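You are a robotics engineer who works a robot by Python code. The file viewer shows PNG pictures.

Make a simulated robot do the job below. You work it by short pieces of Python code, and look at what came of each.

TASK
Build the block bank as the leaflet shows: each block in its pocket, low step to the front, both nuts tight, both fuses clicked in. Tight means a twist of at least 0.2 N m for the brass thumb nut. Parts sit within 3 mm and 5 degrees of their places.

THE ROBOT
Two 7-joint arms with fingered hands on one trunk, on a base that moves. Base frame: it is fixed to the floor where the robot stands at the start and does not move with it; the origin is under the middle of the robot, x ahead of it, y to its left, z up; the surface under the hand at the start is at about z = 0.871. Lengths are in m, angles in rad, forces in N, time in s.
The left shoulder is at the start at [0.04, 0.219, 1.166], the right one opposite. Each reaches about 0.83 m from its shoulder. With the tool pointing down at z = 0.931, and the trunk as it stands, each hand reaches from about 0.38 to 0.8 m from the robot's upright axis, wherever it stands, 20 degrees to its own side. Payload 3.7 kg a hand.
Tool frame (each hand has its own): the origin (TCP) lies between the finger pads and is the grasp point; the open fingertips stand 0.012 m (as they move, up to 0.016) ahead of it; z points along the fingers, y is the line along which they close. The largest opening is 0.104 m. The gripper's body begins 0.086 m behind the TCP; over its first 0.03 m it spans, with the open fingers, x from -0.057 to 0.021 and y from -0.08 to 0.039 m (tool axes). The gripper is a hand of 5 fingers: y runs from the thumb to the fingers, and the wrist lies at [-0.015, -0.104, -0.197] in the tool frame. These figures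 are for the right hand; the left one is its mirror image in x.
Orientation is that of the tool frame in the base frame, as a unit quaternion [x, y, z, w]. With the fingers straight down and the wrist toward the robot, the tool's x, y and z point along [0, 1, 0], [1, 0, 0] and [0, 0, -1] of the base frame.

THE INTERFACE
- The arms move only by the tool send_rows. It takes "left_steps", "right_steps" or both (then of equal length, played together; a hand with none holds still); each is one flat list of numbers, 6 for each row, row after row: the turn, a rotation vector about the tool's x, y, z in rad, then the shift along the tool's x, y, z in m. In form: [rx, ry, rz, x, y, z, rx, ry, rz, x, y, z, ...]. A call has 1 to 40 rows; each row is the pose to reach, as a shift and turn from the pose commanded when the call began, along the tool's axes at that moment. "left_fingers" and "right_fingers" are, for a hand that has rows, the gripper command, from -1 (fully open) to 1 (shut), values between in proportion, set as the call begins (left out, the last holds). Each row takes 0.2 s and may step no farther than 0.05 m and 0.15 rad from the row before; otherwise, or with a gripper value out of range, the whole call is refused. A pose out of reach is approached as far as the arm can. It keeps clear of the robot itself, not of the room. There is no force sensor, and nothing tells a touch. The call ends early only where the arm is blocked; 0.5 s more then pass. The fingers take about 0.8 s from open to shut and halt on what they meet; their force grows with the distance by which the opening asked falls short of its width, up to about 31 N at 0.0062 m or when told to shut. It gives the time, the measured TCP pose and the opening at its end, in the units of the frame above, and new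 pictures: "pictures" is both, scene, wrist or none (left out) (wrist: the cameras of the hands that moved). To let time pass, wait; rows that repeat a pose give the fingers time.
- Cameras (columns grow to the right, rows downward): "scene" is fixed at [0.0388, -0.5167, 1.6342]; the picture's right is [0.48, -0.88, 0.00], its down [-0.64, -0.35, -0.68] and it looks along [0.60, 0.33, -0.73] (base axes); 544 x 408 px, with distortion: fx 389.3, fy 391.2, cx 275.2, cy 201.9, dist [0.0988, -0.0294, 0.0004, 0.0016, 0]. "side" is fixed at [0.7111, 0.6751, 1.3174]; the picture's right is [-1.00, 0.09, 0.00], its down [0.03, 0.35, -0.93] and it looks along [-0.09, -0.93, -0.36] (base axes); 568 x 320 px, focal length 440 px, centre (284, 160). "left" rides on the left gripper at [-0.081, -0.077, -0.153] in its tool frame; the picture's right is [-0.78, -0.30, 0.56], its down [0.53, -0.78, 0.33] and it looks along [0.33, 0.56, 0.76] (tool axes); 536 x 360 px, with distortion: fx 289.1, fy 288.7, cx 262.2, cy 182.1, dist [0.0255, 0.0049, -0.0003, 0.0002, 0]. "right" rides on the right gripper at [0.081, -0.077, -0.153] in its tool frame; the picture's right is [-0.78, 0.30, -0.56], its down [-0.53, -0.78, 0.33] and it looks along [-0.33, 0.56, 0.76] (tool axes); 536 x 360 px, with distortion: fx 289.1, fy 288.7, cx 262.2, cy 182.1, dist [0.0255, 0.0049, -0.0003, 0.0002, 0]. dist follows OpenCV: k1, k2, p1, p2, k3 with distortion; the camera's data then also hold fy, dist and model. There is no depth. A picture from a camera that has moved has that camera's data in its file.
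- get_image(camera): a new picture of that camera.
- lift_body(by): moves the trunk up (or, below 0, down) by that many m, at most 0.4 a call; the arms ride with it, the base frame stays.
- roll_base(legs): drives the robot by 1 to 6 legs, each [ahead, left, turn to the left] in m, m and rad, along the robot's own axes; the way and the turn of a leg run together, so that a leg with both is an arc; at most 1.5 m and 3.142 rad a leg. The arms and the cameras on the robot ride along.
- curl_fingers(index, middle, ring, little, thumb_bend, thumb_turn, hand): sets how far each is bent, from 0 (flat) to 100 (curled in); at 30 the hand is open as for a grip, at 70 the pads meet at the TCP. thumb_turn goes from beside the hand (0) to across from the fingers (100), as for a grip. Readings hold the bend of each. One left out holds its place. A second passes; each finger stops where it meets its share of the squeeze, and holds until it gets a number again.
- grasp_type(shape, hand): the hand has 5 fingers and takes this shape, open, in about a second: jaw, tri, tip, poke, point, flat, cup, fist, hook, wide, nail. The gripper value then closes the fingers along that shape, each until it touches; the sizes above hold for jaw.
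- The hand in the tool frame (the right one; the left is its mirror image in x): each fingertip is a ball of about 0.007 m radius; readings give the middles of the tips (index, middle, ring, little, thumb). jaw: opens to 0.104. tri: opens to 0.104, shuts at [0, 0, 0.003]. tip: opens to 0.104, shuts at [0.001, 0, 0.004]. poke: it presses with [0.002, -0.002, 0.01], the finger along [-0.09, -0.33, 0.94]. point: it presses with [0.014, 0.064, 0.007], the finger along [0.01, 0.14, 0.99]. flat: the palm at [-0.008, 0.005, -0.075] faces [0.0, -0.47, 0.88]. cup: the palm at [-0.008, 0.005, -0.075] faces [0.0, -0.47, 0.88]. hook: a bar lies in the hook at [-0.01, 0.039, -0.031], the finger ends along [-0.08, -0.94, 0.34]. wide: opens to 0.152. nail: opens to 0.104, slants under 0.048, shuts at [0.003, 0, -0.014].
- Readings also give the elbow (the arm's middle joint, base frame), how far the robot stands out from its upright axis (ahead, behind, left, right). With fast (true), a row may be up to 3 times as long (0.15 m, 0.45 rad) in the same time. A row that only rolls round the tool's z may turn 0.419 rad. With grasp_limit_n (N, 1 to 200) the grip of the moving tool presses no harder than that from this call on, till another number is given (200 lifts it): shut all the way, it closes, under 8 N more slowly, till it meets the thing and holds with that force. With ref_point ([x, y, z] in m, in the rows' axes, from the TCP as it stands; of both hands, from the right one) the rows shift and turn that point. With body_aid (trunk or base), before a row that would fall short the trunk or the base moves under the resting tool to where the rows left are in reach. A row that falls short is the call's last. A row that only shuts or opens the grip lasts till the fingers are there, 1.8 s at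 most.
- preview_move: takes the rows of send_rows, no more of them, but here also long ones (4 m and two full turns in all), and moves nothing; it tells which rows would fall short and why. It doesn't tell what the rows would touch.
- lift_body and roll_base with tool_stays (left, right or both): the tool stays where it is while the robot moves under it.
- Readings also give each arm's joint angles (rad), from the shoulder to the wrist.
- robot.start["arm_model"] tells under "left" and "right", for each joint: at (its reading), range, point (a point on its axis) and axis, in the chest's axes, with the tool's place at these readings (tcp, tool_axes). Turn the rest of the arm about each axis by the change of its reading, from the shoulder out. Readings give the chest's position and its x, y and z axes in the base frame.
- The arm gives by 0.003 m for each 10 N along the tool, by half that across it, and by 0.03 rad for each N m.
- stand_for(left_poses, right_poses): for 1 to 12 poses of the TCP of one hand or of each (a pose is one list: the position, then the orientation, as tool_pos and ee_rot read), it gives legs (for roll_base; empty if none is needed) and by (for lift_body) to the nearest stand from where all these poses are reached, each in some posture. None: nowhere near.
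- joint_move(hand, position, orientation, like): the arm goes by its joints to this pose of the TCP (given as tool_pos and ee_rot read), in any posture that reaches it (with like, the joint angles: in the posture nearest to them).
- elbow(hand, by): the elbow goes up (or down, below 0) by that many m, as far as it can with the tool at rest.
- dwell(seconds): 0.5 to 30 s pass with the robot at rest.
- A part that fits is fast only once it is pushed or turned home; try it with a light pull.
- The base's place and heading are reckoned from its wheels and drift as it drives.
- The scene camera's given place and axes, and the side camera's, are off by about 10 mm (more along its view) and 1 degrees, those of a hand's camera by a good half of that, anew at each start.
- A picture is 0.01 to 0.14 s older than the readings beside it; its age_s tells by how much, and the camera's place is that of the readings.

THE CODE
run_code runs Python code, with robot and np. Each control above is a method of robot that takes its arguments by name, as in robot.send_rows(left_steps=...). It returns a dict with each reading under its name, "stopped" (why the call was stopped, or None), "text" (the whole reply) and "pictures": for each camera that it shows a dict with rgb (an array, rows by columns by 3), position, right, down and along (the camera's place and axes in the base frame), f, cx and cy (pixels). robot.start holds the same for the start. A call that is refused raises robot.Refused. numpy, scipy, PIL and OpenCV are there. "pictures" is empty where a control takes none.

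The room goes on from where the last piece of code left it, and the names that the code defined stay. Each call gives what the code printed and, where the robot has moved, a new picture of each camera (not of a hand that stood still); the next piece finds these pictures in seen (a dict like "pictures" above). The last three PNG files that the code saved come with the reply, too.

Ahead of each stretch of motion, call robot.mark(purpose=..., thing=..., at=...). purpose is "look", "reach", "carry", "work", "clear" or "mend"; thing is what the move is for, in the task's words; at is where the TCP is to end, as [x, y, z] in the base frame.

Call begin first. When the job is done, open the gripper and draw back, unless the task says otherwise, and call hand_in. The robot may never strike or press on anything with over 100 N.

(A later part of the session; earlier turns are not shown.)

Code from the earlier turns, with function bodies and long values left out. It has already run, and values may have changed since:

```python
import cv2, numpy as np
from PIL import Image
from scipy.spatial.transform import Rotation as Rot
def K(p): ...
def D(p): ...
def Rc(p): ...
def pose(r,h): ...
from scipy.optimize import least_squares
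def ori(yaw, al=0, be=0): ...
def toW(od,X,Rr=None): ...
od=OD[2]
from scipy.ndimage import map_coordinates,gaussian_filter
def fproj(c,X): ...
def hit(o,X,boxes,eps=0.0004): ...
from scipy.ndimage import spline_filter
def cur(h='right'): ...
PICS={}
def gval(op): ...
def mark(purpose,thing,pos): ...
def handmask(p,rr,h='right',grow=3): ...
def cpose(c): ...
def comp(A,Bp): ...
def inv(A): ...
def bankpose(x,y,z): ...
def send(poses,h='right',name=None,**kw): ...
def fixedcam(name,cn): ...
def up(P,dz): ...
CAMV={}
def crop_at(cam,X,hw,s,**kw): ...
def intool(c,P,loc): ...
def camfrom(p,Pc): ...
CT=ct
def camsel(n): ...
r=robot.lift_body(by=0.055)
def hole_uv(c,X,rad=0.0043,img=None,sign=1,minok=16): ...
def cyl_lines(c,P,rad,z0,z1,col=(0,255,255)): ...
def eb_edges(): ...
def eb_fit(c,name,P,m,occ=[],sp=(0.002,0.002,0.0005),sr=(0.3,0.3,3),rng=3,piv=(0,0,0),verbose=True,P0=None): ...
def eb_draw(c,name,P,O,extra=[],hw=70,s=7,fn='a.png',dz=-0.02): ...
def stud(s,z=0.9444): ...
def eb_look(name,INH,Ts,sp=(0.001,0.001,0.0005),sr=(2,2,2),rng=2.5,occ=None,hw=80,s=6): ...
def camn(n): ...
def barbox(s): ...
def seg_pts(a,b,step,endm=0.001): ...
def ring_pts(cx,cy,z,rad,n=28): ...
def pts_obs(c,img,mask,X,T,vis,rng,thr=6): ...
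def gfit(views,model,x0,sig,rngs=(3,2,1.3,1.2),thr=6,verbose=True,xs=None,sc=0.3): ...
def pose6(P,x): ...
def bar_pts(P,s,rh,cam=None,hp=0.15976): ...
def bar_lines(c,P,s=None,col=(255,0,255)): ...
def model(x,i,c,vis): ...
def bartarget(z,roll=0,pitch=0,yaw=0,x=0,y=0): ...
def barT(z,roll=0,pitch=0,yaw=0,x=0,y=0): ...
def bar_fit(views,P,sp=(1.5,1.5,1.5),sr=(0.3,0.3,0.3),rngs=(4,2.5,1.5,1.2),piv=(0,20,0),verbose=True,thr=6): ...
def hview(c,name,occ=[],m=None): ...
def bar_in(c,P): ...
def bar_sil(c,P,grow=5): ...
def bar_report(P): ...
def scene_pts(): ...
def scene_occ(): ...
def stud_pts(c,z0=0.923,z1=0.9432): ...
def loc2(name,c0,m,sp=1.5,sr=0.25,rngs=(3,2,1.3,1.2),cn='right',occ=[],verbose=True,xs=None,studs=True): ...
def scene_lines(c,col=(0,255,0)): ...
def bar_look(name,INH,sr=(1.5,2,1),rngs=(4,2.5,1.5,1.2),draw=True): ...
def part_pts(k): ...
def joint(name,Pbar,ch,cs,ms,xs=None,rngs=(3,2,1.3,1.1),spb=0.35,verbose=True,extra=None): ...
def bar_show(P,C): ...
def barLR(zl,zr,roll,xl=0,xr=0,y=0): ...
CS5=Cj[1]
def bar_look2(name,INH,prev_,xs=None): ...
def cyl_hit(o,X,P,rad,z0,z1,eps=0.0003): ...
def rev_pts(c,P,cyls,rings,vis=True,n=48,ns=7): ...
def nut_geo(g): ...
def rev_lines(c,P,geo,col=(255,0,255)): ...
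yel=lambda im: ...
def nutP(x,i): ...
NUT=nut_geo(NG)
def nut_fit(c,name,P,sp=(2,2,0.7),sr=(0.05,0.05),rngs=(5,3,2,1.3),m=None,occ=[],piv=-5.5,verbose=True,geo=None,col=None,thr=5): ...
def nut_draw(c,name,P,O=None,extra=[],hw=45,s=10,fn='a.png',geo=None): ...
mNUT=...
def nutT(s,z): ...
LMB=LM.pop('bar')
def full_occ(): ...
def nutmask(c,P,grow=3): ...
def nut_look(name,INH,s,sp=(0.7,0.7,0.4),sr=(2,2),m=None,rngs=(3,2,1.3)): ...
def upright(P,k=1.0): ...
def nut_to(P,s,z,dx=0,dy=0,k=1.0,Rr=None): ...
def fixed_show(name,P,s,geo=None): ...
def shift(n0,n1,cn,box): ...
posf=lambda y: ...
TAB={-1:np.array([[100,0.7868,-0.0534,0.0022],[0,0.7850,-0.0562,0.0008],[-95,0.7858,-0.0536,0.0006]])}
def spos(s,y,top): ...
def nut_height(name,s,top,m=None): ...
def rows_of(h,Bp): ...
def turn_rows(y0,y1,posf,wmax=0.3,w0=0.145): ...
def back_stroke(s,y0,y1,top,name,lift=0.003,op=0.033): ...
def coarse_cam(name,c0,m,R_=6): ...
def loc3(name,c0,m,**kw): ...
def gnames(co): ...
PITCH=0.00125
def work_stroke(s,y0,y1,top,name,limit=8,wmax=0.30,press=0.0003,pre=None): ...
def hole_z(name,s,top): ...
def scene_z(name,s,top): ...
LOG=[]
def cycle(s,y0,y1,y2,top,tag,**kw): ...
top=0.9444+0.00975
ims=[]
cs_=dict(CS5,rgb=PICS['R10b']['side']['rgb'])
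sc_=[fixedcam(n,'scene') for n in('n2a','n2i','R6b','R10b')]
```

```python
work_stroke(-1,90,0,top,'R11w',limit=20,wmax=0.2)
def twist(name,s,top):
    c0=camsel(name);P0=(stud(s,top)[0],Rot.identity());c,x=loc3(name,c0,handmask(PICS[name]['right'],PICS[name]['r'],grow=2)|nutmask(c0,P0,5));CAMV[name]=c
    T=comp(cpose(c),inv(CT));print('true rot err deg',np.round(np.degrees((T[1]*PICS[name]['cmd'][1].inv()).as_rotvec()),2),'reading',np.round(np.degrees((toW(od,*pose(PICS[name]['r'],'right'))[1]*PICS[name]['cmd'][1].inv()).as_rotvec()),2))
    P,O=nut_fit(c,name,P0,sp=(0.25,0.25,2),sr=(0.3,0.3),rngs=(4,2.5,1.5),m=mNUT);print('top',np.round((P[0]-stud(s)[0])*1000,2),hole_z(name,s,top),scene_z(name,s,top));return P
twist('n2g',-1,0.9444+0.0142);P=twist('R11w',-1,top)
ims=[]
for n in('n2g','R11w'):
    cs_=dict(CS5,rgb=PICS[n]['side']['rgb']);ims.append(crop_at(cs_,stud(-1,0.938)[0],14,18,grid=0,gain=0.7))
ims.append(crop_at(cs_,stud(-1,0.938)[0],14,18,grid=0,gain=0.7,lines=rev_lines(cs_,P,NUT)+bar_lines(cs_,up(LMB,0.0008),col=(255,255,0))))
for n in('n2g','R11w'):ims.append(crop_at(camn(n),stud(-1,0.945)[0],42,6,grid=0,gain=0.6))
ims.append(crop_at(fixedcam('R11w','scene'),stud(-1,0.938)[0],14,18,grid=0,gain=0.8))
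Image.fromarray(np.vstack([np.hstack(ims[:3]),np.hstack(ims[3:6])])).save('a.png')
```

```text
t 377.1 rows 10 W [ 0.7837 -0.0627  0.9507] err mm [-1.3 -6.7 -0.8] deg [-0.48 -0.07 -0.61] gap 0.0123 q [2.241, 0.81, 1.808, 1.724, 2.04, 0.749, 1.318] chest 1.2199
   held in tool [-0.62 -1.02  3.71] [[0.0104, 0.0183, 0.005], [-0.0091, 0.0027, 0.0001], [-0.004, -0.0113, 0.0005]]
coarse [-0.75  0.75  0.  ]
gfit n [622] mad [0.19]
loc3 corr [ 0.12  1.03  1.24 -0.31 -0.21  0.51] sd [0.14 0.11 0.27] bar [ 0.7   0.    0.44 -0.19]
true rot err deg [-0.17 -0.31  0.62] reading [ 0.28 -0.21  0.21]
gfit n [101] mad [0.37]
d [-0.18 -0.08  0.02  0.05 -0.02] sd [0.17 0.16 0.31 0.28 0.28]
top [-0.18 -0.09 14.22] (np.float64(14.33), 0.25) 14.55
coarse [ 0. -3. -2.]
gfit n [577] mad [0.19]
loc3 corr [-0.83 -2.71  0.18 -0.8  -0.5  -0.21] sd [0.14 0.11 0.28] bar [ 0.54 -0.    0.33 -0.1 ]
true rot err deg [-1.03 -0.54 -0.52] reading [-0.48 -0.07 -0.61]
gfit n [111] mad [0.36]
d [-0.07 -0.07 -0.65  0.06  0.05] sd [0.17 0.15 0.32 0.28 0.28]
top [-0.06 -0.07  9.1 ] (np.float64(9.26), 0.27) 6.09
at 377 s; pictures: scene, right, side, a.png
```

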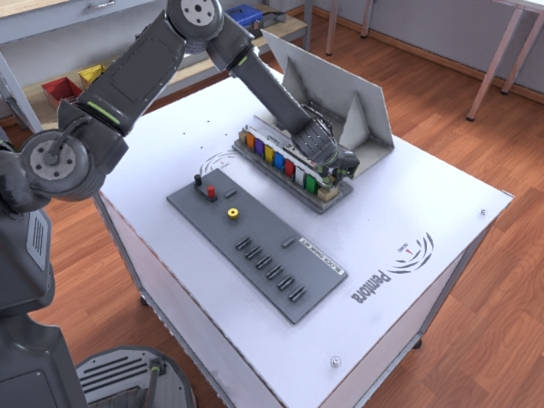

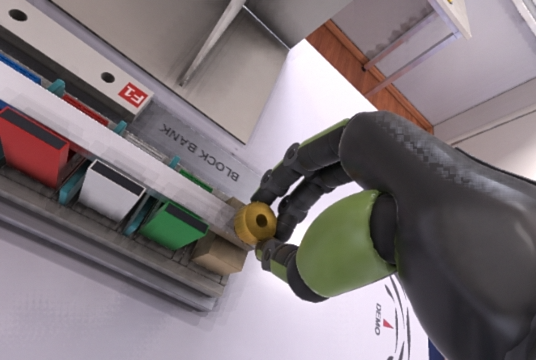

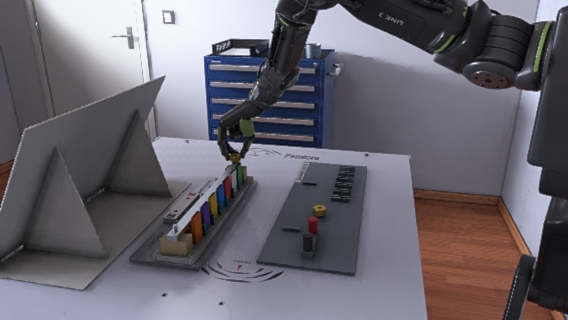

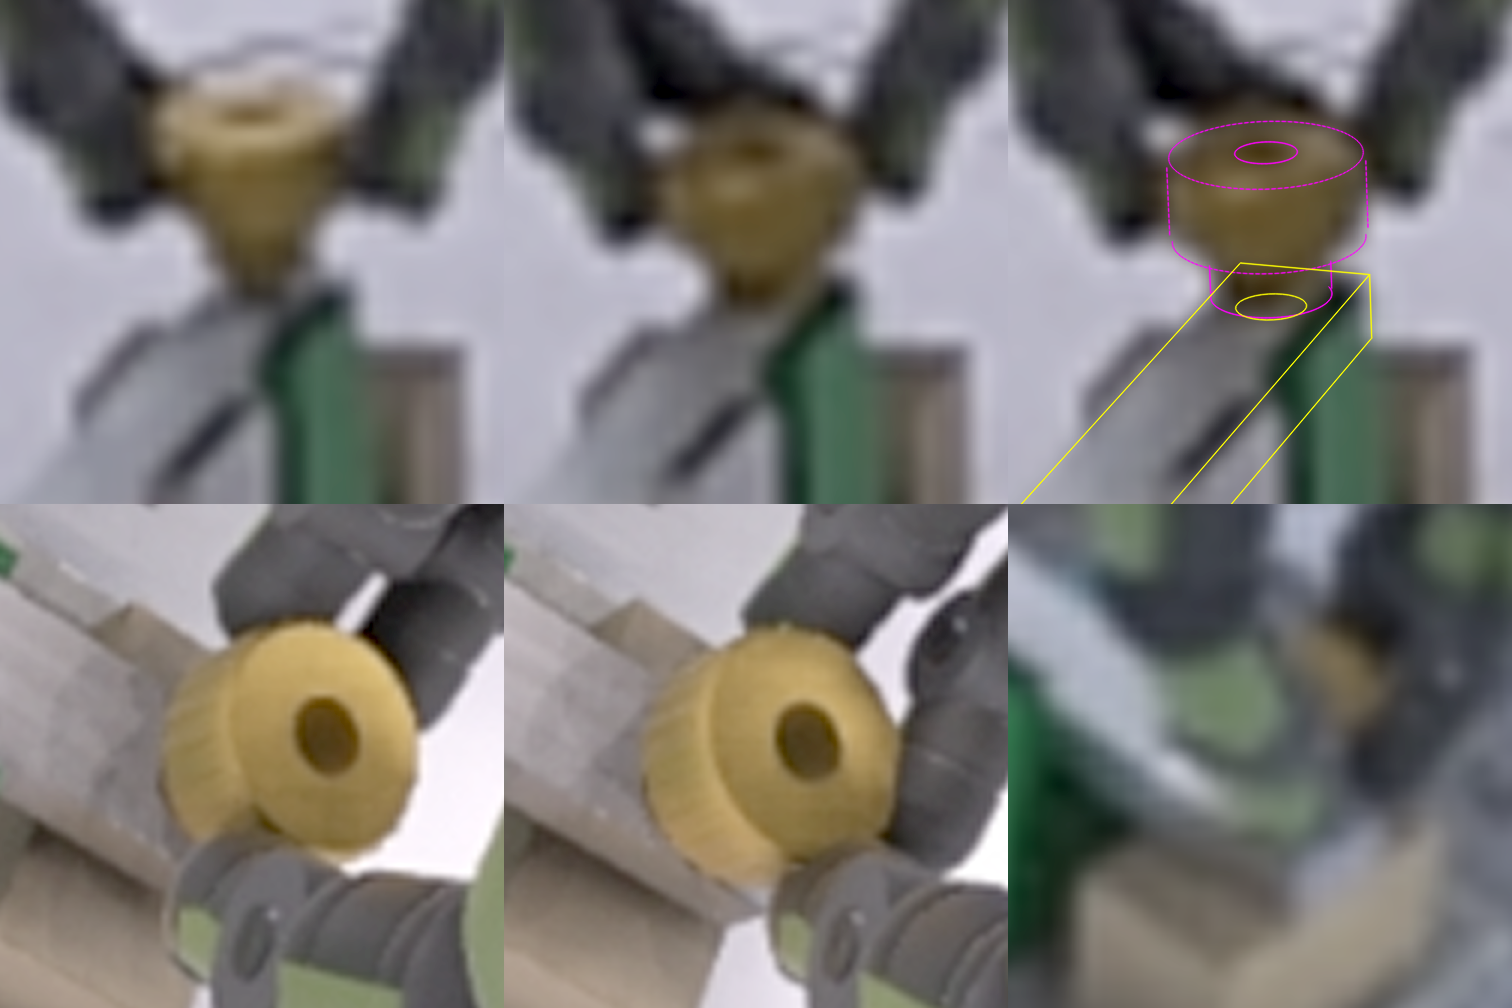

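```python
top=0.9444+0.0095
rows=[cur(),cur()]+turn_rows(0,90,lambda y:spos(-1,y,top)+[0,0,0.002 if y!=90 else 0],0.33);mark('reach','brass nut',rows[-1][0]);send(rows,fing=gval(0.031),name='R11b')
t2=nut_height('R11b',-1,top);print(hole_z('R11b',-1,t2),scene_z('R11b',-1,t2),LOG[-3:])
print(shift('n2a','R11b','side',(126,215,215,274)),shift('n2a','R11b','side',(240,174,262,200)))
```

```text
t 379.8 rows 8 W [ 0.7872 -0.0529  0.9513] err mm [0.7 0.9 0.9] deg [0.06 0.36 0.31] gap 0.0323 q [2.171, 1.241, 1.848, 0.841, 1.264, 1.592, 0.742] chest 1.2196
coarse [0. 0. 0.]
gfit n [1050] mad [0.14]
loc3 corr [-0.09  0.08  1.45 -0.13  0.04 -0.08] sd [0.16 0.2  0.44] bar [ 0.56  0.75  0.86 -0.11]
gfit n [100] mad [0.27]
d [-0.11  0.08  0.19 -0.21  0.18] sd [0.15 0.17 0.32 0.28 0.28]
nut top above stud top [-0.1   0.1   9.69] in tool [ 0.95 -0.88  3.7 ] arm err [0.25 0.52 1.93]
(np.float64(9.96), 0.41) 9.1 [('R8', np.float64(9.73), (np.float64(9.9), 0.37), np.float64(9.22)), ('R9', np.float64(9.8), (np.float64(9.87), 1.54), np.float64(9.12)), ('R10', np.float64(9.74), (np.float64(9.91), 0.4), np.float64(9.23))]
(array([-0.  , -0.06], dtype=float32), 0.995) (array([0.08, 0.2 ], dtype=float32), 0.986)
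at 380 s; pictures: scene, right, side, a.png, b.png
```

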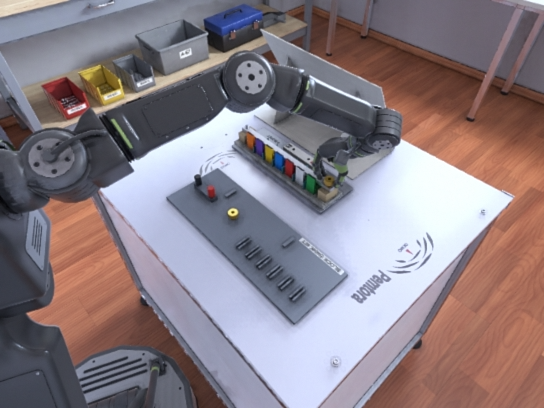

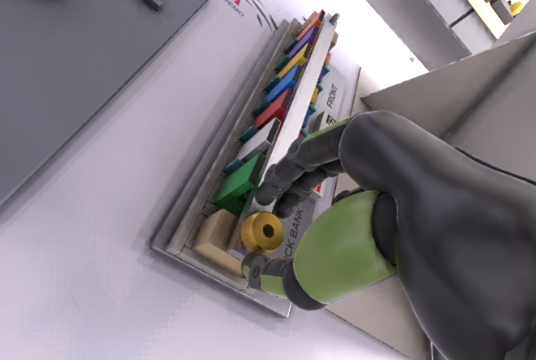

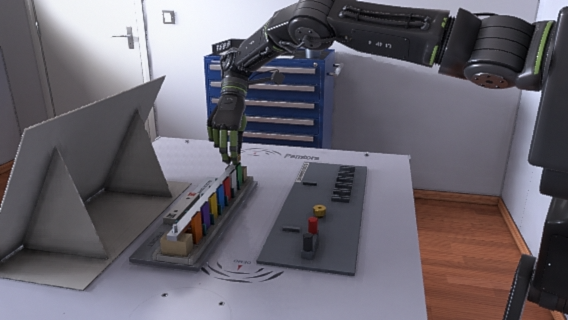

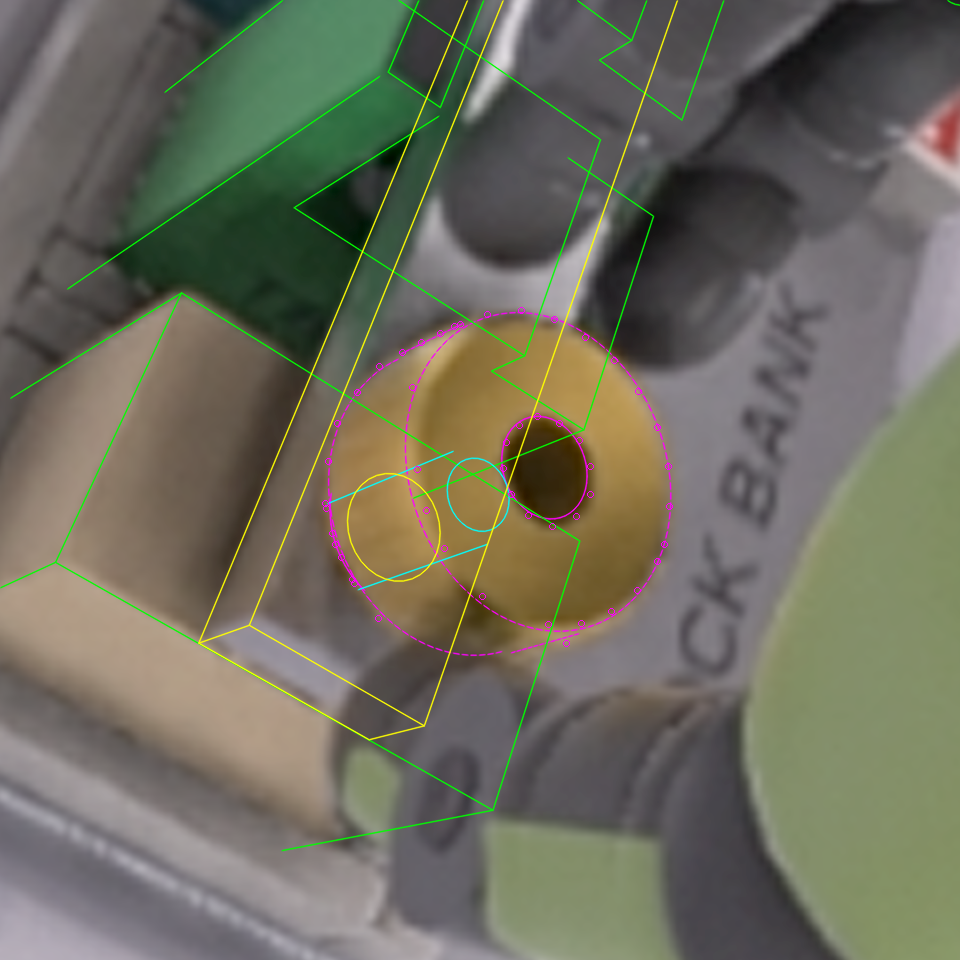

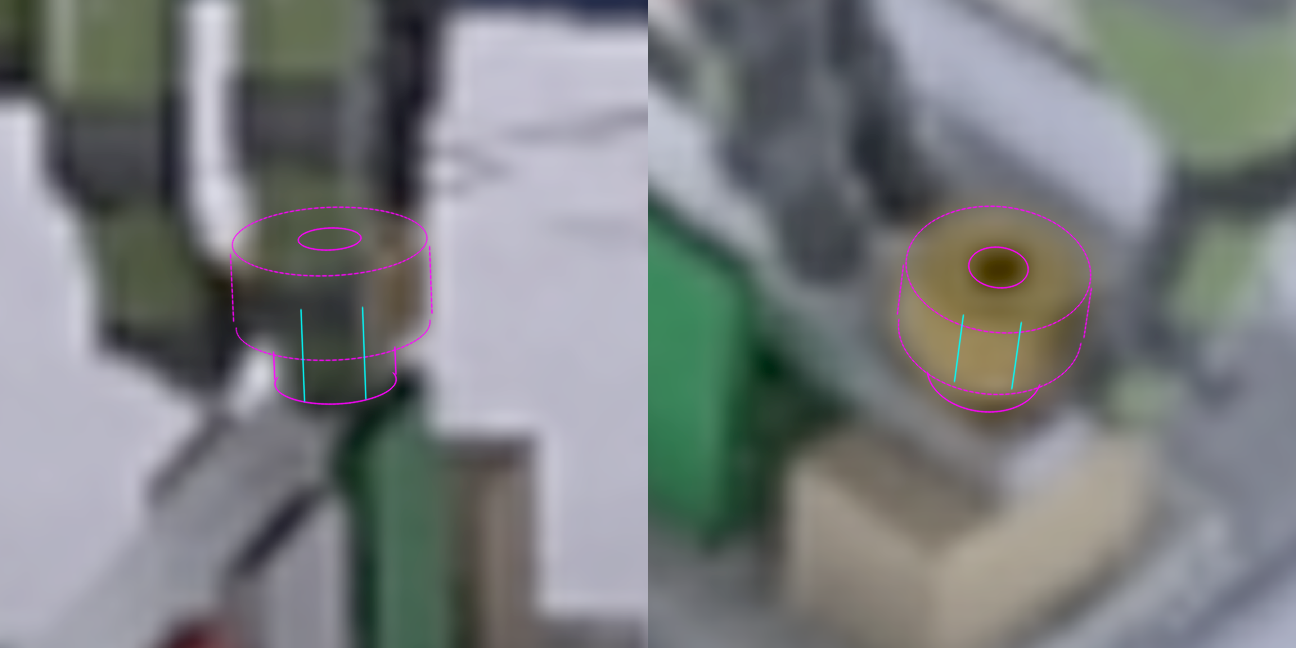

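```python
top=0.9444+0.0095
S0=(spos(-1,90,top-0.0005)+[-0.0003,-0.0008,0],ori(90))
rows=[S0,S0,S0]+[(S0[0]+spos(-1,y,top)-spos(-1,90,top),ori(y)) for y in(86,79,72,66)]
mark('work','brass nut',rows[-1][0]);send(rows,fing=1,limit=200,name='R12w')
print([r['right_fingertips'][i] for i in(0,1,4)],r['right_bend'])
P=twist('R12w',-1,top);print(intool(CAMV['R12w'],P,[0,0,-0.0055]))
ims=[crop_at(camn(n),stud(-1,0.95)[0],42,8,grid=0,gain=0.6) for n in('R11b','R12w')];Image.fromarray(np.hstack(ims)).save('a.png')
```

```text
t 382.1 rows 7 W [ 0.7841 -0.054   0.95  ] err mm [-1.5  1.5 -0.4] deg [-0.11  0.12  0.39] gap 0.0148 q [2.239, 1.122, 1.745, 1.162, 1.48, 1.403, 0.857] chest 1.2197
[[0.0071, 0.0141, 0.0044], [-0.0149, 0.01, 0.0034], [-0.0063, -0.0177, 0.0022]] [65.0, 68.0, 100.0, 100.0, 62.0, 100.0]
coarse [-2.25  0.75  2.  ]
gfit n [777] mad [0.16]
loc3 corr [-1.53  1.2   0.74  0.2  -0.    0.26] sd [0.19 0.13 0.36] bar [ 0.81  0.33  0.68 -0.16]
true rot err deg [0.15 0.06 0.46] reading [-0.11  0.12  0.39]
gfit n [91] mad [0.33]
d [ 0.11 -0.41  0.07  0.05  0.27] sd [0.21 0.12 0.31 0.29 0.28]
top [ 0.13 -0.42  9.57] (np.float64(9.55), 0.78) 9.06
[-2.89  0.16  2.47]
at 382 s; pictures: scene, right, side, a.png
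```

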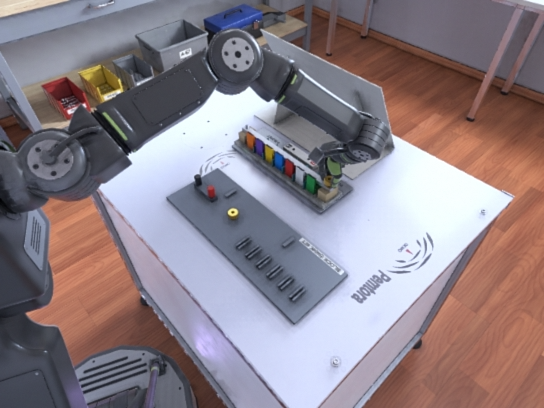

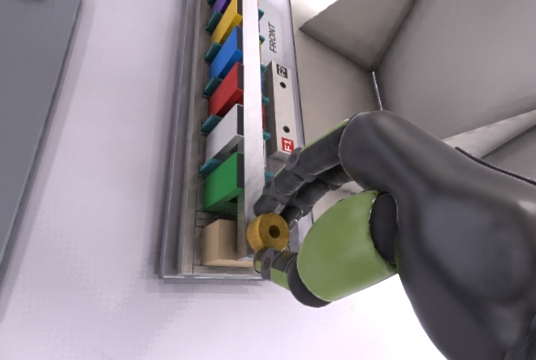

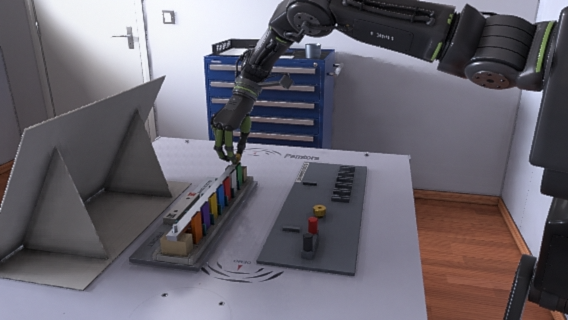

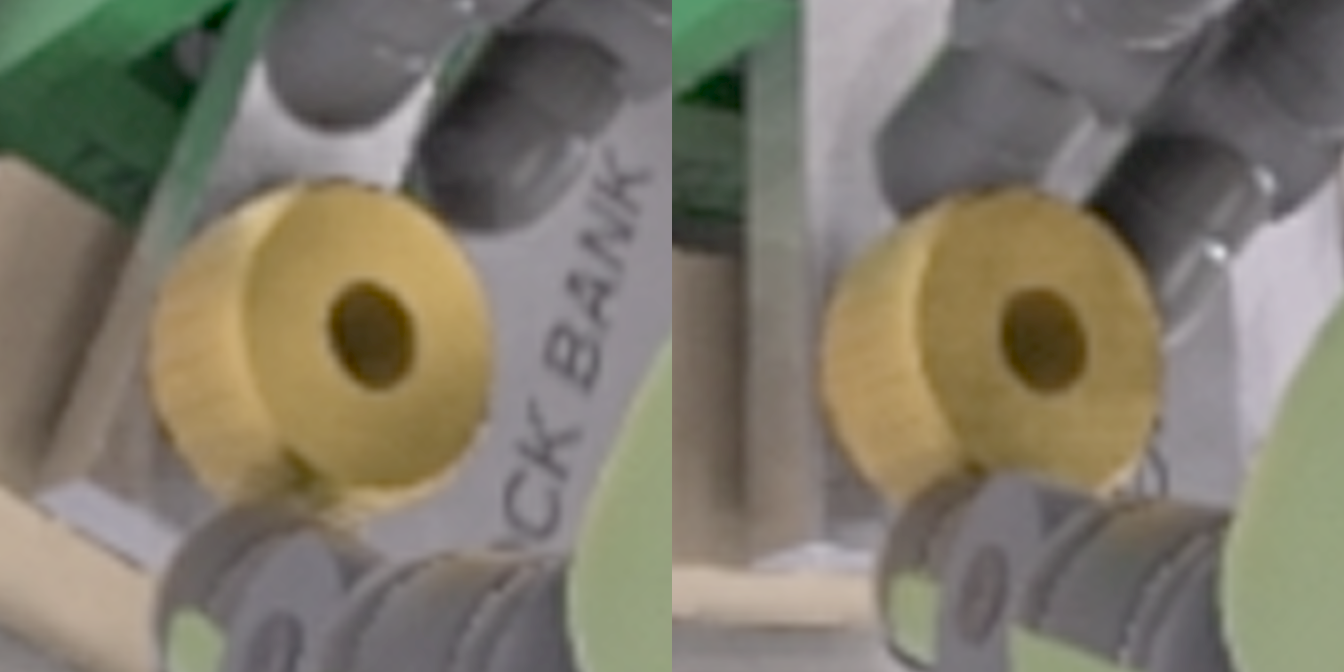

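```python
send([cur()],fing=gval(0.031),limit=8,name='R12r')
print([r['right_fingertips'][i] for i in(0,1,4)])
def relcam(n0,n1,s,top):
    """hand motion from picture n0 to n1, by tracking the bank's features"""
    c=CAMV[n0];P0=(stud(s,top)[0],Rot.identity());m=handmask(PICS[n0]['right'],PICS[n0]['r'],grow=6)|handmask(PICS[n1]['right'],PICS[n1]['r'],grow=6)|nutmask(c,P0,8)
    g0,g1=[cv2.cvtColor(PICS[n]['right']['rgb'],cv2.COLOR_RGB2GRAY) for n in(n0,n1)]
    p0=cv2.goodFeaturesToTrack(g0,600,0.003,5,mask=(m==0).astype(np.uint8));p1,ok,_=cv2.calcOpticalFlowPyrLK(g0,g1,p0,None,winSize=(13,13),maxLevel=2);pb,ok2,_=cv2.calcOpticalFlowPyrLK(g1,g0,p1,None,winSize=(13,13),maxLevel=2)
    ok=(ok[:,0]>0)&(np.linalg.norm(pb-p0,axis=2)[:,0]<0.2);p0,p1=p0[ok,0].astype(float),p1[ok,0].astype(float)
    xn=cv2.undistortPoints(p0[:,None],K(c),D(c))[:,0];d=np.c_[xn,np.ones(len(xn))]@Rc(c).T;dn=d/np.linalg.norm(d,axis=1)[:,None]
    ts=np.arange(0.1,0.9,0.003);dep=np.full(len(d),np.nan);oc=full_occ()+[(*bankpose(0,0,0),[-0.048,-0.181,0.86],[0.083,0.181,0.8815])]
    for t in ts:
        X=c['position']+dn*t;h=np.isnan(dep)&(hit(c['position'],X,oc,0)|(X[:,2]<0.871));dep[h]=t
    X=c['position']+dn*dep[:,None];ok=~np.isnan(dep)&(X[:,0]>0.47)&(X[:,0]<0.91)&(np.abs(X[:,1]-0.1)<0.42);X,p1=X[ok],p1[ok]
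    T0=comp(cpose(c),inv(CT));Tn=lambda x:(T0[0]+x[:3]/1000,Rot.from_rotvec(np.radians(x[3:]))*T0[1])
    s_=least_squares(lambda x:(fproj(camfrom(c,comp(Tn(x),CT)),X)-p1).ravel(),np.zeros(6),loss='soft_l1',f_scale=0.15);x=s_.x
    ax=T0[1].apply([0.015,0.104,0.197])/0.2233;sd=np.sqrt(np.diag(np.linalg.inv(s_.jac.T@s_.jac)))*0.2
    print(n0,'->',n1,'pts',len(X),'mad',round(float(np.median(np.abs(s_.fun))),2),'shift in tool mm',np.round(T0[1].inv().apply(x[:3]),2),'turn in tool deg',np.round(T0[1].inv().apply(x[3:]),3),'along wrist axis',round(float(x[3:]@ax),3),'sd',np.round(sd[3:],3));return x
x=relcam('R12w','R12r',-1,top)
print(PICS['R12w']['r']['right_joint angles'],r['right_joint angles'])
am=robot.start['arm_model']['right'];print(am)
```

```text
t 383.4 rows 1 W [ 0.7861 -0.0548  0.9509] err mm [0.5 0.8 0.5] deg [-0.23  0.01  0.03] gap 0.0316 q [2.239, 1.119, 1.742, 1.166, 1.485, 1.4, 0.859] chest 1.2205
[[0.0089, 0.0231, 0.0038], [-0.0087, 0.0225, 0.0035], [-0.0005, -0.0239, 0.003]]
R12w -> R12r pts 125 mad 0.17 shift in tool mm [-2.62 -0.4  -0.19] turn in tool deg [ 0.068 -0.379  0.476] along wrist axis 0.248 sd [0.029 0.04  0.017]
[2.239, 1.122, 1.745, 1.162, 1.48, 1.403, 0.857] [2.239, 1.119, 1.742, 1.166, 1.485, 1.4, 0.859]
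{'at': [1.38946, 1.19084, -0.65904, 1.8113, -1.81584, 1.74934, -2.67681], 'range': [[-1.15192, 2.96706], [-0.40143, 2.56563], [-2.56563, 2.56563], [0.03491, 2.51327], [-2.86234, 2.86234], [-2.00713, 2.00713], [-3.00197, 3.00197]], 'point': [[0.0373, -0.1487, 0.0009], [0.0373, -0.2172, 0.001], [0.072, -0.3056, -0.0051], [0.167, -0.5073, -0.0059], [0.233, -0.4827, 0.0591], [0.3512, -0.3946, 0.1929], [0.3844, -0.3947, 0.1491]], 'axis': [[0.0, -1.0, 0.0016], [-0.1781, -0.0016, -0.984], [0.365, -0.9288, -0.0645], [-0.6135, -0.292, 0.7337], [0.5932, 0.4429, 0.6723], [-0.3569, 0.8932, -0.2735], [0.6048, -0.0022, -0.7964]], 'slides': [False, False, False, False, False, False, False], 'tcp': [0.4563, -0.3801, -0.004], 'tool_axes': [[0.0, 1.0, -0.0027], [1.0, 0.0, 0.0038], [0.0038, -0.0027, -1.0]]}
at 383 s; pictures: scene, right, side
```

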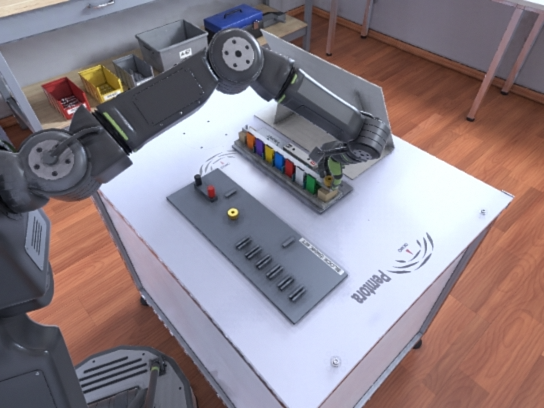

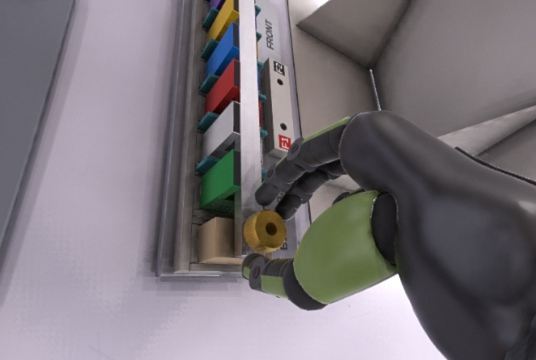

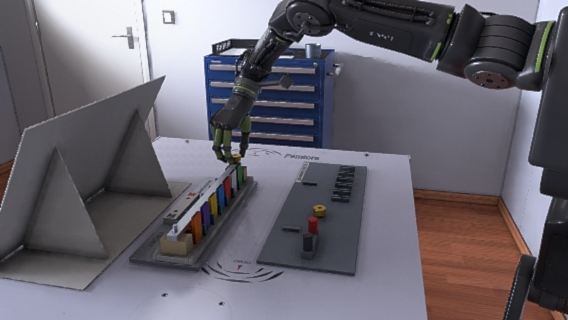

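```python
def jac_tool(q):
    P=[np.array(p,float) for p in am['point']];A=[np.array(a,float) for a in am['axis']];t=np.array(am['tcp']);M=np.array(am['tool_axes']).T.copy()
    for i in range(7):
        Rq=Rot.from_rotvec(A[i]/np.linalg.norm(A[i])*(q[i]-am['at'][i]))
        for j in range(i+1,7):P[j]=P[i]+Rq.apply(P[j]-P[i]);A[j]=Rq.apply(A[j])
        t=P[i]+Rq.apply(t-P[i]);M=Rq.as_matrix()@M
    return np.array([np.r_[M.T@np.cross(A[i],t-P[i]),M.T@A[i]] for i in range(7)]).T
np.set_printoptions(linewidth=160)
for n in('R12w','R11w'):
    J=jac_tool(PICS[n]['r']['right_joint angles']);print(n);print(np.round(J,3))
J=jac_tool(PICS['R12w']['r']['right_joint angles']);dq=np.array(PICS['R12r']['r']['right_joint angles'])-PICS['R12w']['r']['right_joint angles'];d=J@dq;print(d[:3]*1000,np.degrees(d[3:]))
for n in('R11b','R12w','R12r','R11w','R10w','R10b','b8','b3'):print(n,PICS[n]['r']['right_fingertips'],PICS[n]['r']['right_bend'])
```

```text
R12w
[[-0.003  0.098  0.112  0.253 -0.136  0.167  0.035]
 [ 0.268 -0.4    0.38  -0.169  0.155  0.122  0.012]
 [-0.093  0.316  0.091  0.158 -0.072 -0.077 -0.009]
 [-1.    -0.008 -0.905  0.066 -0.745 -0.655 -0.   ]
 [-0.012  0.618  0.33   0.733 -0.415  0.604  0.602]
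 [ 0.     0.786 -0.268  0.677  0.522 -0.455  0.799]]
R11w
[[ 0.242 -0.325  0.452 -0.081 -0.012  0.213  0.035]
 [ 0.108 -0.254  0.    -0.407  0.14   0.041  0.012]
 [-0.088  0.32   0.21   0.184 -0.073 -0.038 -0.009]
 [-0.405  0.575  0.197  0.745 -0.659 -0.25  -0.   ]
 [ 0.914  0.247  0.884  0.146  0.305  0.773  0.602]
 [ 0.009  0.78  -0.425  0.65   0.687 -0.583  0.799]]
[-0.7274 -0.1845 -0.7305] [ 0.0711 -0.1488  0.3855]
R11b [[0.0095, 0.0238, 0.0043], [-0.0084, 0.0234, 0.0039], [-0.0243, -0.0067, -0.0555], [-0.0358, -0.0091, -0.0618], [0.0001, -0.0221, 0.0027]] [58.0, 58.0, 95.0, 96.0, 57.0, 100.0]
R12w [[0.0071, 0.0141, 0.0044], [-0.0149, 0.01, 0.0034], [-0.0243, -0.0051, -0.0643], [-0.0373, -0.0054, -0.0695], [-0.0063, -0.0177, 0.0022]] [65.0, 68.0, 100.0, 100.0, 62.0, 100.0]
R12r [[0.0089, 0.0231, 0.0038], [-0.0087, 0.0225, 0.0035], [-0.0257, -0.0062, -0.0555], [-0.0366, -0.0072, -0.0654], [-0.0005, -0.0239, 0.003]] [58.0, 58.0, 96.0, 98.0, 58.0, 100.0]
R11w [[0.0104, 0.0183, 0.005], [-0.0091, 0.0027, 0.0001], [-0.0251, -0.0054, -0.0667], [-0.0372, -0.0067, -0.0714], [-0.004, -0.0113, 0.0005]] [61.0, 72.0, 100.0, 100.0, 63.0, 100.0]
R10w [[0.0099, 0.0148, 0.0044], [-0.0088, 0.0138, 0.0041], [-0.0248, -0.0052, -0.0657], [-0.0372, -0.0056, -0.0697], [0.0012, -0.018, 0.0029]] [63.0, 65.0, 100.0, 100.0, 62.0, 100.0]
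R10b [[0.0091, 0.0233, 0.0033], [-0.0088, 0.023, 0.0042], [-0.0249, -0.0063, -0.055], [-0.036, -0.008, -0.0618], [-0.0003, -0.0235, 0.003]] [58.0, 58.0, 95.0, 96.0, 58.0, 100.0]
b8 [[0.008, 0.0131, 0.004], [-0.0091, 0.0132, 0.0036], [-0.0251, -0.0044, -0.066], [-0.036, -0.0062, -0.07], [0.0003, -0.0141, 0.0033]] [65.0, 66.0, 100.0, 100.0, 65.0, 100.0]
b3 [[0.0093, 0.0146, 0.0041], [-0.0089, 0.0147, 0.0044], [-0.0256, -0.0061, -0.0553], [-0.0358, -0.0079, -0.0615], [0.0005, -0.0173, 0.0034]] [64.0, 65.0, 95.0, 96.0, 64.0, 100.0]
at 383 s; pictures: none, as the robot has not moved
```

```python
def nut_pose_free(n,s,top):
    c0=camsel(n);P0=(stud(s,top)[0],Rot.identity())
    if n not in CAMV:CAMV[n]=loc3(n,c0,handmask(PICS[n]['right'],PICS[n]['r'],grow=2)|nutmask(c0,P0,5),verbose=False)[0]
    c=dict(CAMV[n],rgb=PICS[n]['right']['rgb']);h=hole_uv(c,P0[0],0.0041,minok=12);q0=fproj(c,P0[0][None])[0];J=np.array([fproj(c,(P0[0]+d)[None])[0]-q0 for d in([1e-3,0,0],[0,1e-3,0])]).T
    return c,P0[0]+np.r_[np.linalg.solve(J,h[0]-q0),0]/1000
def unwrap(n,s,top,th):
    c,X0_=nut_pose_free(n,s,top);g=spline_filter(c['rgb'].astype(float).mean(2));t=np.radians(th)
    rows=[np.c_[rd*np.cos(t),rd*np.sin(t),0*t+z] for rd,z in[(rd,0) for rd in np.arange(0.005,0.012,0.00025)]+[(0.0129,z) for z in np.arange(-0.001,-0.012,-0.00025)]]
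    out=[]
    for X in rows:
        q=fproj(c,X0_+X);out.append(map_coordinates(g,[q[:,1],q[:,0]],order=3,prefilter=False))
    return np.array(out)
th=np.arange(130,300,0.25);U={}
for n in('R7b','R8b','R9b','R10b','R11b','R12w','R12r'):
    u=unwrap(n,-1,0.9444+(0.0104 if n=='R7b' else 0.0097),th);U[n]=u-gaussian_filter(u,(2,24))
Image.fromarray(np.clip(np.vstack([np.vstack([U[n],np.full((3,len(th)),-99)]) for n in U])*16+128,0,255).astype(np.uint8)).resize((len(th)*2,75*7*2)).save('a.png')
```

```text
coarse [-0.75  0.    0.  ]
at 383 s; pictures: a.png
```

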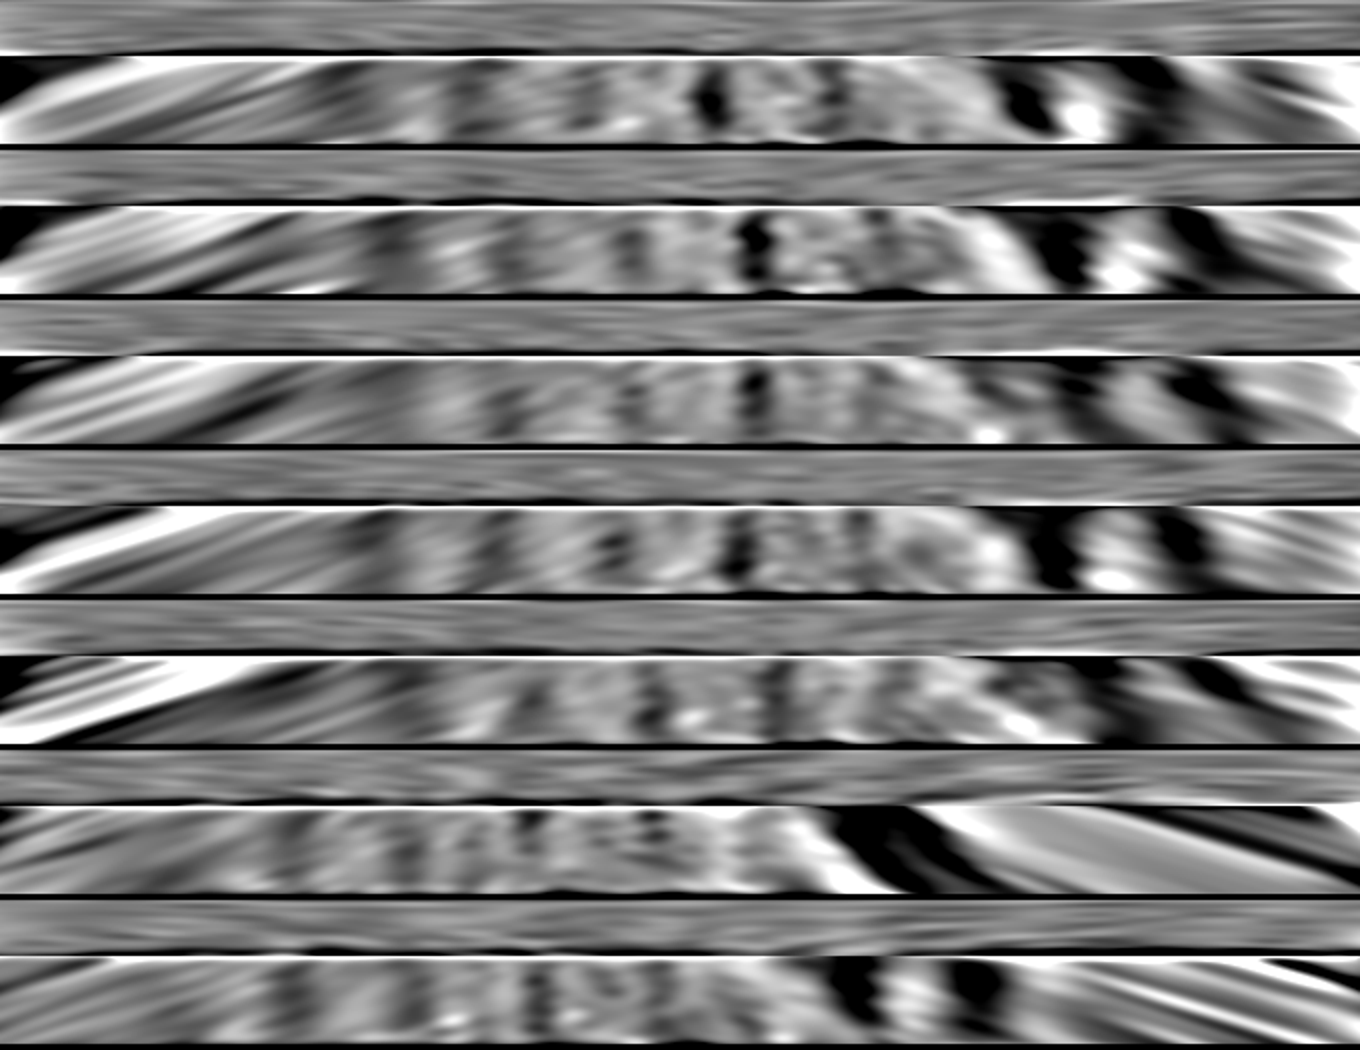

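```python
def phase(n,s,top,cen=None):
    c,_=nut_pose_free(n,s,top);d=c['position']-stud(s)[0];a0=np.degrees(np.arctan2(d[1],d[0]));th=a0+np.arange(-62,13,0.25)
    u=unwrap(n,s,top,th)[34:64].mean(0);u=u-gaussian_filter(u,30);z=(u*np.hanning(len(u))*np.exp(1j*np.radians(th)*24)).sum()/np.hanning(len(u)).sum()
    return round(float(np.degrees(np.angle(-z))/24%15),2),round(float(abs(z)),2)
print([(n,phase(n,-1,0.9444+0.0097)) for n in('R8b','R9b','R10b','R11w','R11b','R12w','R12r')])
def twist_go(s,y0,y1,top,name,limit=None,off=0.0,step=7.5):
    f=lambda y:spos(s,y,top-0.0003)+ori(y).apply([off,0,0]);n=int(np.ceil(abs(y1-y0)/step));rows=[(f(y),ori(y)) for y in np.linspace(y0,y1,n+1)[1:]]
    mark('work','brass nut',rows[-1][0])
    if limit:send([(f(y0),ori(y0))]*3+rows,fing=1,limit=limit,name=name)
    else:send(rows,name=name)
    print([r['right_fingertips'][i] for i in(0,1,4)]);CAMV.pop(name,None);c,X=nut_pose_free(name,s,top);print('nut in tool',intool(c,(X,Rot.identity()),[0,0,-0.0055]),'phase',phase(name,s,top))
twist_go(-1,66,36,top,'R13w',limit=24,off=0.0)
ims=[crop_at(camn(n),stud(-1,0.95)[0],42,8,grid=0,gain=0.6) for n in('R12r','R13w')];Image.fromarray(np.hstack(ims)).save('a.png')
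```

```text
[('R8b', (14.04, 1.29)), ('R9b', (13.94, 0.92)), ('R10b', (12.12, 1.49)), ('R11w', (1.89, 1.15)), ('R11b', (1.49, 1.25)), ('R12w', (1.01, 0.82)), ('R12r', (1.66, 1.15))]
t 386.0 rows 7 W [ 0.7859 -0.0553  0.9506] err mm [ 0.6  0.3 -0.5] deg [0.04 0.11 0.26] gap 0.0141 q [2.272, 0.979, 1.73, 1.478, 1.731, 1.136, 1.038] chest 1.2206
[[0.0104, 0.0138, 0.0042], [-0.0079, 0.0149, 0.0038], [-0.0068, -0.0157, 0.0014]]
coarse [-0.75  0.75  0.  ]
nut in tool [0.15 0.52 1.99] phase (0.03, 0.45)
at 386 s; pictures: scene, right, side, a.png
```

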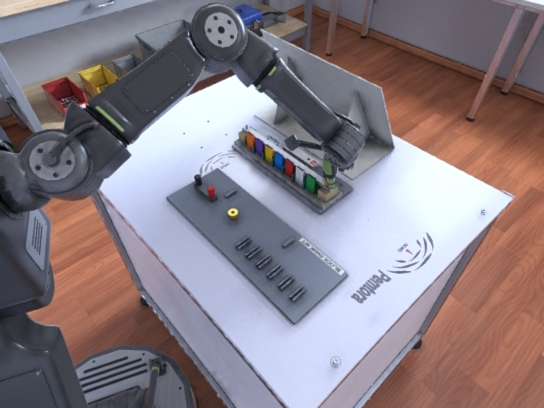

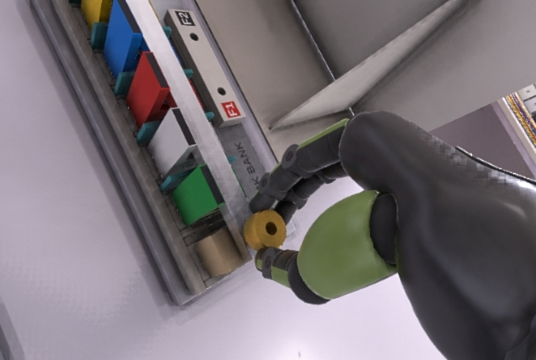

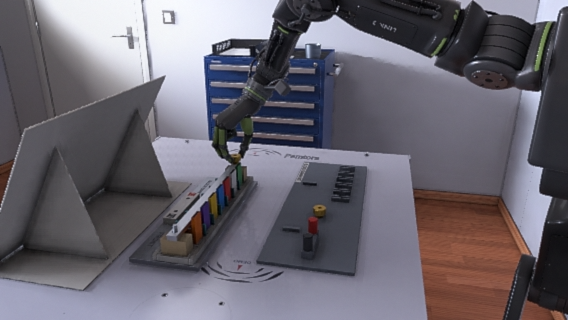

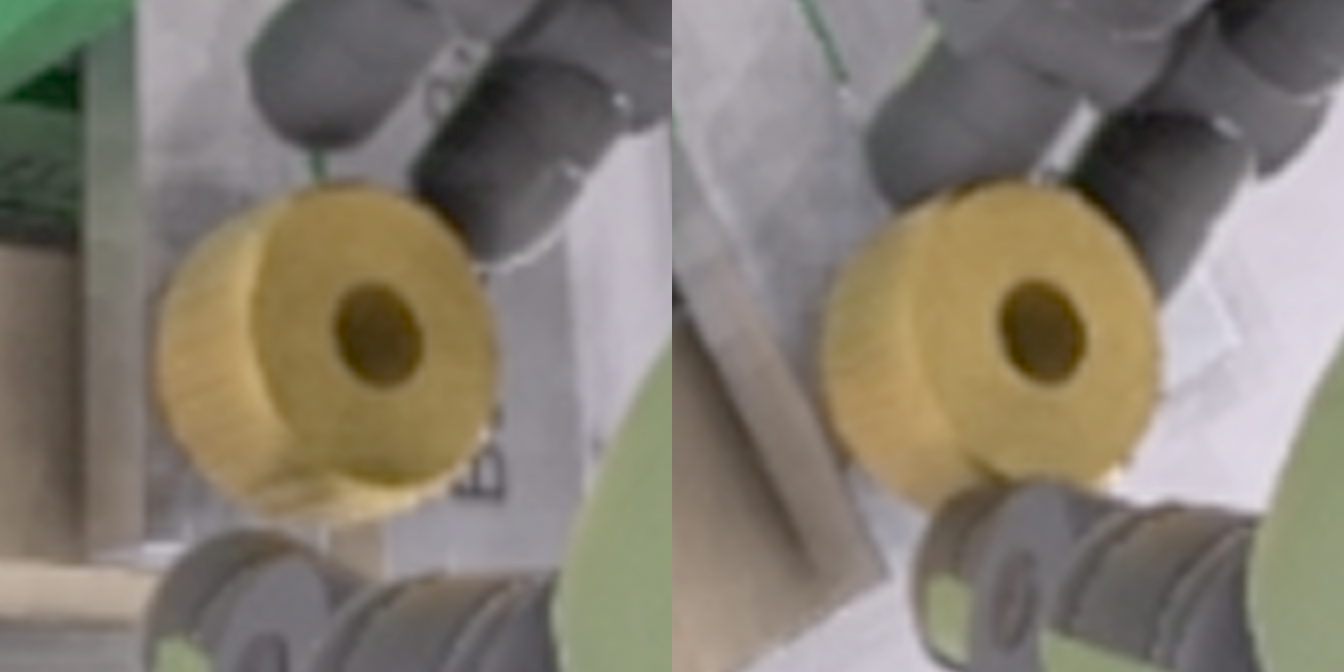

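```python
def twist_on(s,y0,y1,top,name,limit,off=0.0,step=7.5):
    f=lambda y:spos(s,y,top-0.0003)+ori(y).apply([off,0,0]);n=int(np.ceil(abs(y1-y0)/step));rows=[(f(y),ori(y)) for y in np.linspace(y0,y1,n+1)[1:]]
    mark('work','brass nut',rows[-1][0]);send(rows,fing=1,limit=limit,name=name)
    print([r['right_fingertips'][i] for i in(0,1,4)]);CAMV.pop(name,None);c,X=nut_pose_free(name,s,top);print('nut in tool',intool(c,(X,Rot.identity()),[0,0,-0.0055]),'phase',phase(name,s,top),hole_z(name,s,top))
twist_on(-1,36,-1,top,'R14w',13)
th=np.arange(50,220,0.25);U={}
for n in('R11w','R13w','R14w'):
    u=unwrap(n,-1,0.9444+0.0095,th);U[n]=u-gaussian_filter(u,(2,24))
a=np.array(Image.fromarray(np.clip(np.vstack([np.vstack([U[n][28:],np.full((3,len(th)),-99)]) for n in U])*16+128,0,255).astype(np.uint8)).resize((len(th)*2,47*3*2)).convert('RGB'))
b=np.hstack([crop_at(camn(n),stud(-1,0.95)[0],42,8,grid=0,gain=0.6) for n in('R13w','R14w')]);Image.fromarray(np.vstack([a[:,:1344],b])).save('a.png')
```

```text
t 387.5 rows 5 W [ 0.7876 -0.0468  0.9524] err mm [2.6 9.2 0.8] deg [ 0.62 -0.32  0.39] gap 0.0126 q [2.253, 0.803, 1.826, 1.724, 2.04, 0.738, 1.33] chest 1.221
[[0.0082, 0.008, 0.0024], [-0.0077, 0.0167, 0.005], [0.0092, -0.0067, -0.0003]]
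coarse [0.   5.25 0.  ]
nut in tool [-8.57 -0.1   3.94] phase (0.75, 1.16) (np.float64(10.27), -0.04)
at 388 s; pictures: scene, right, side, a.png
```

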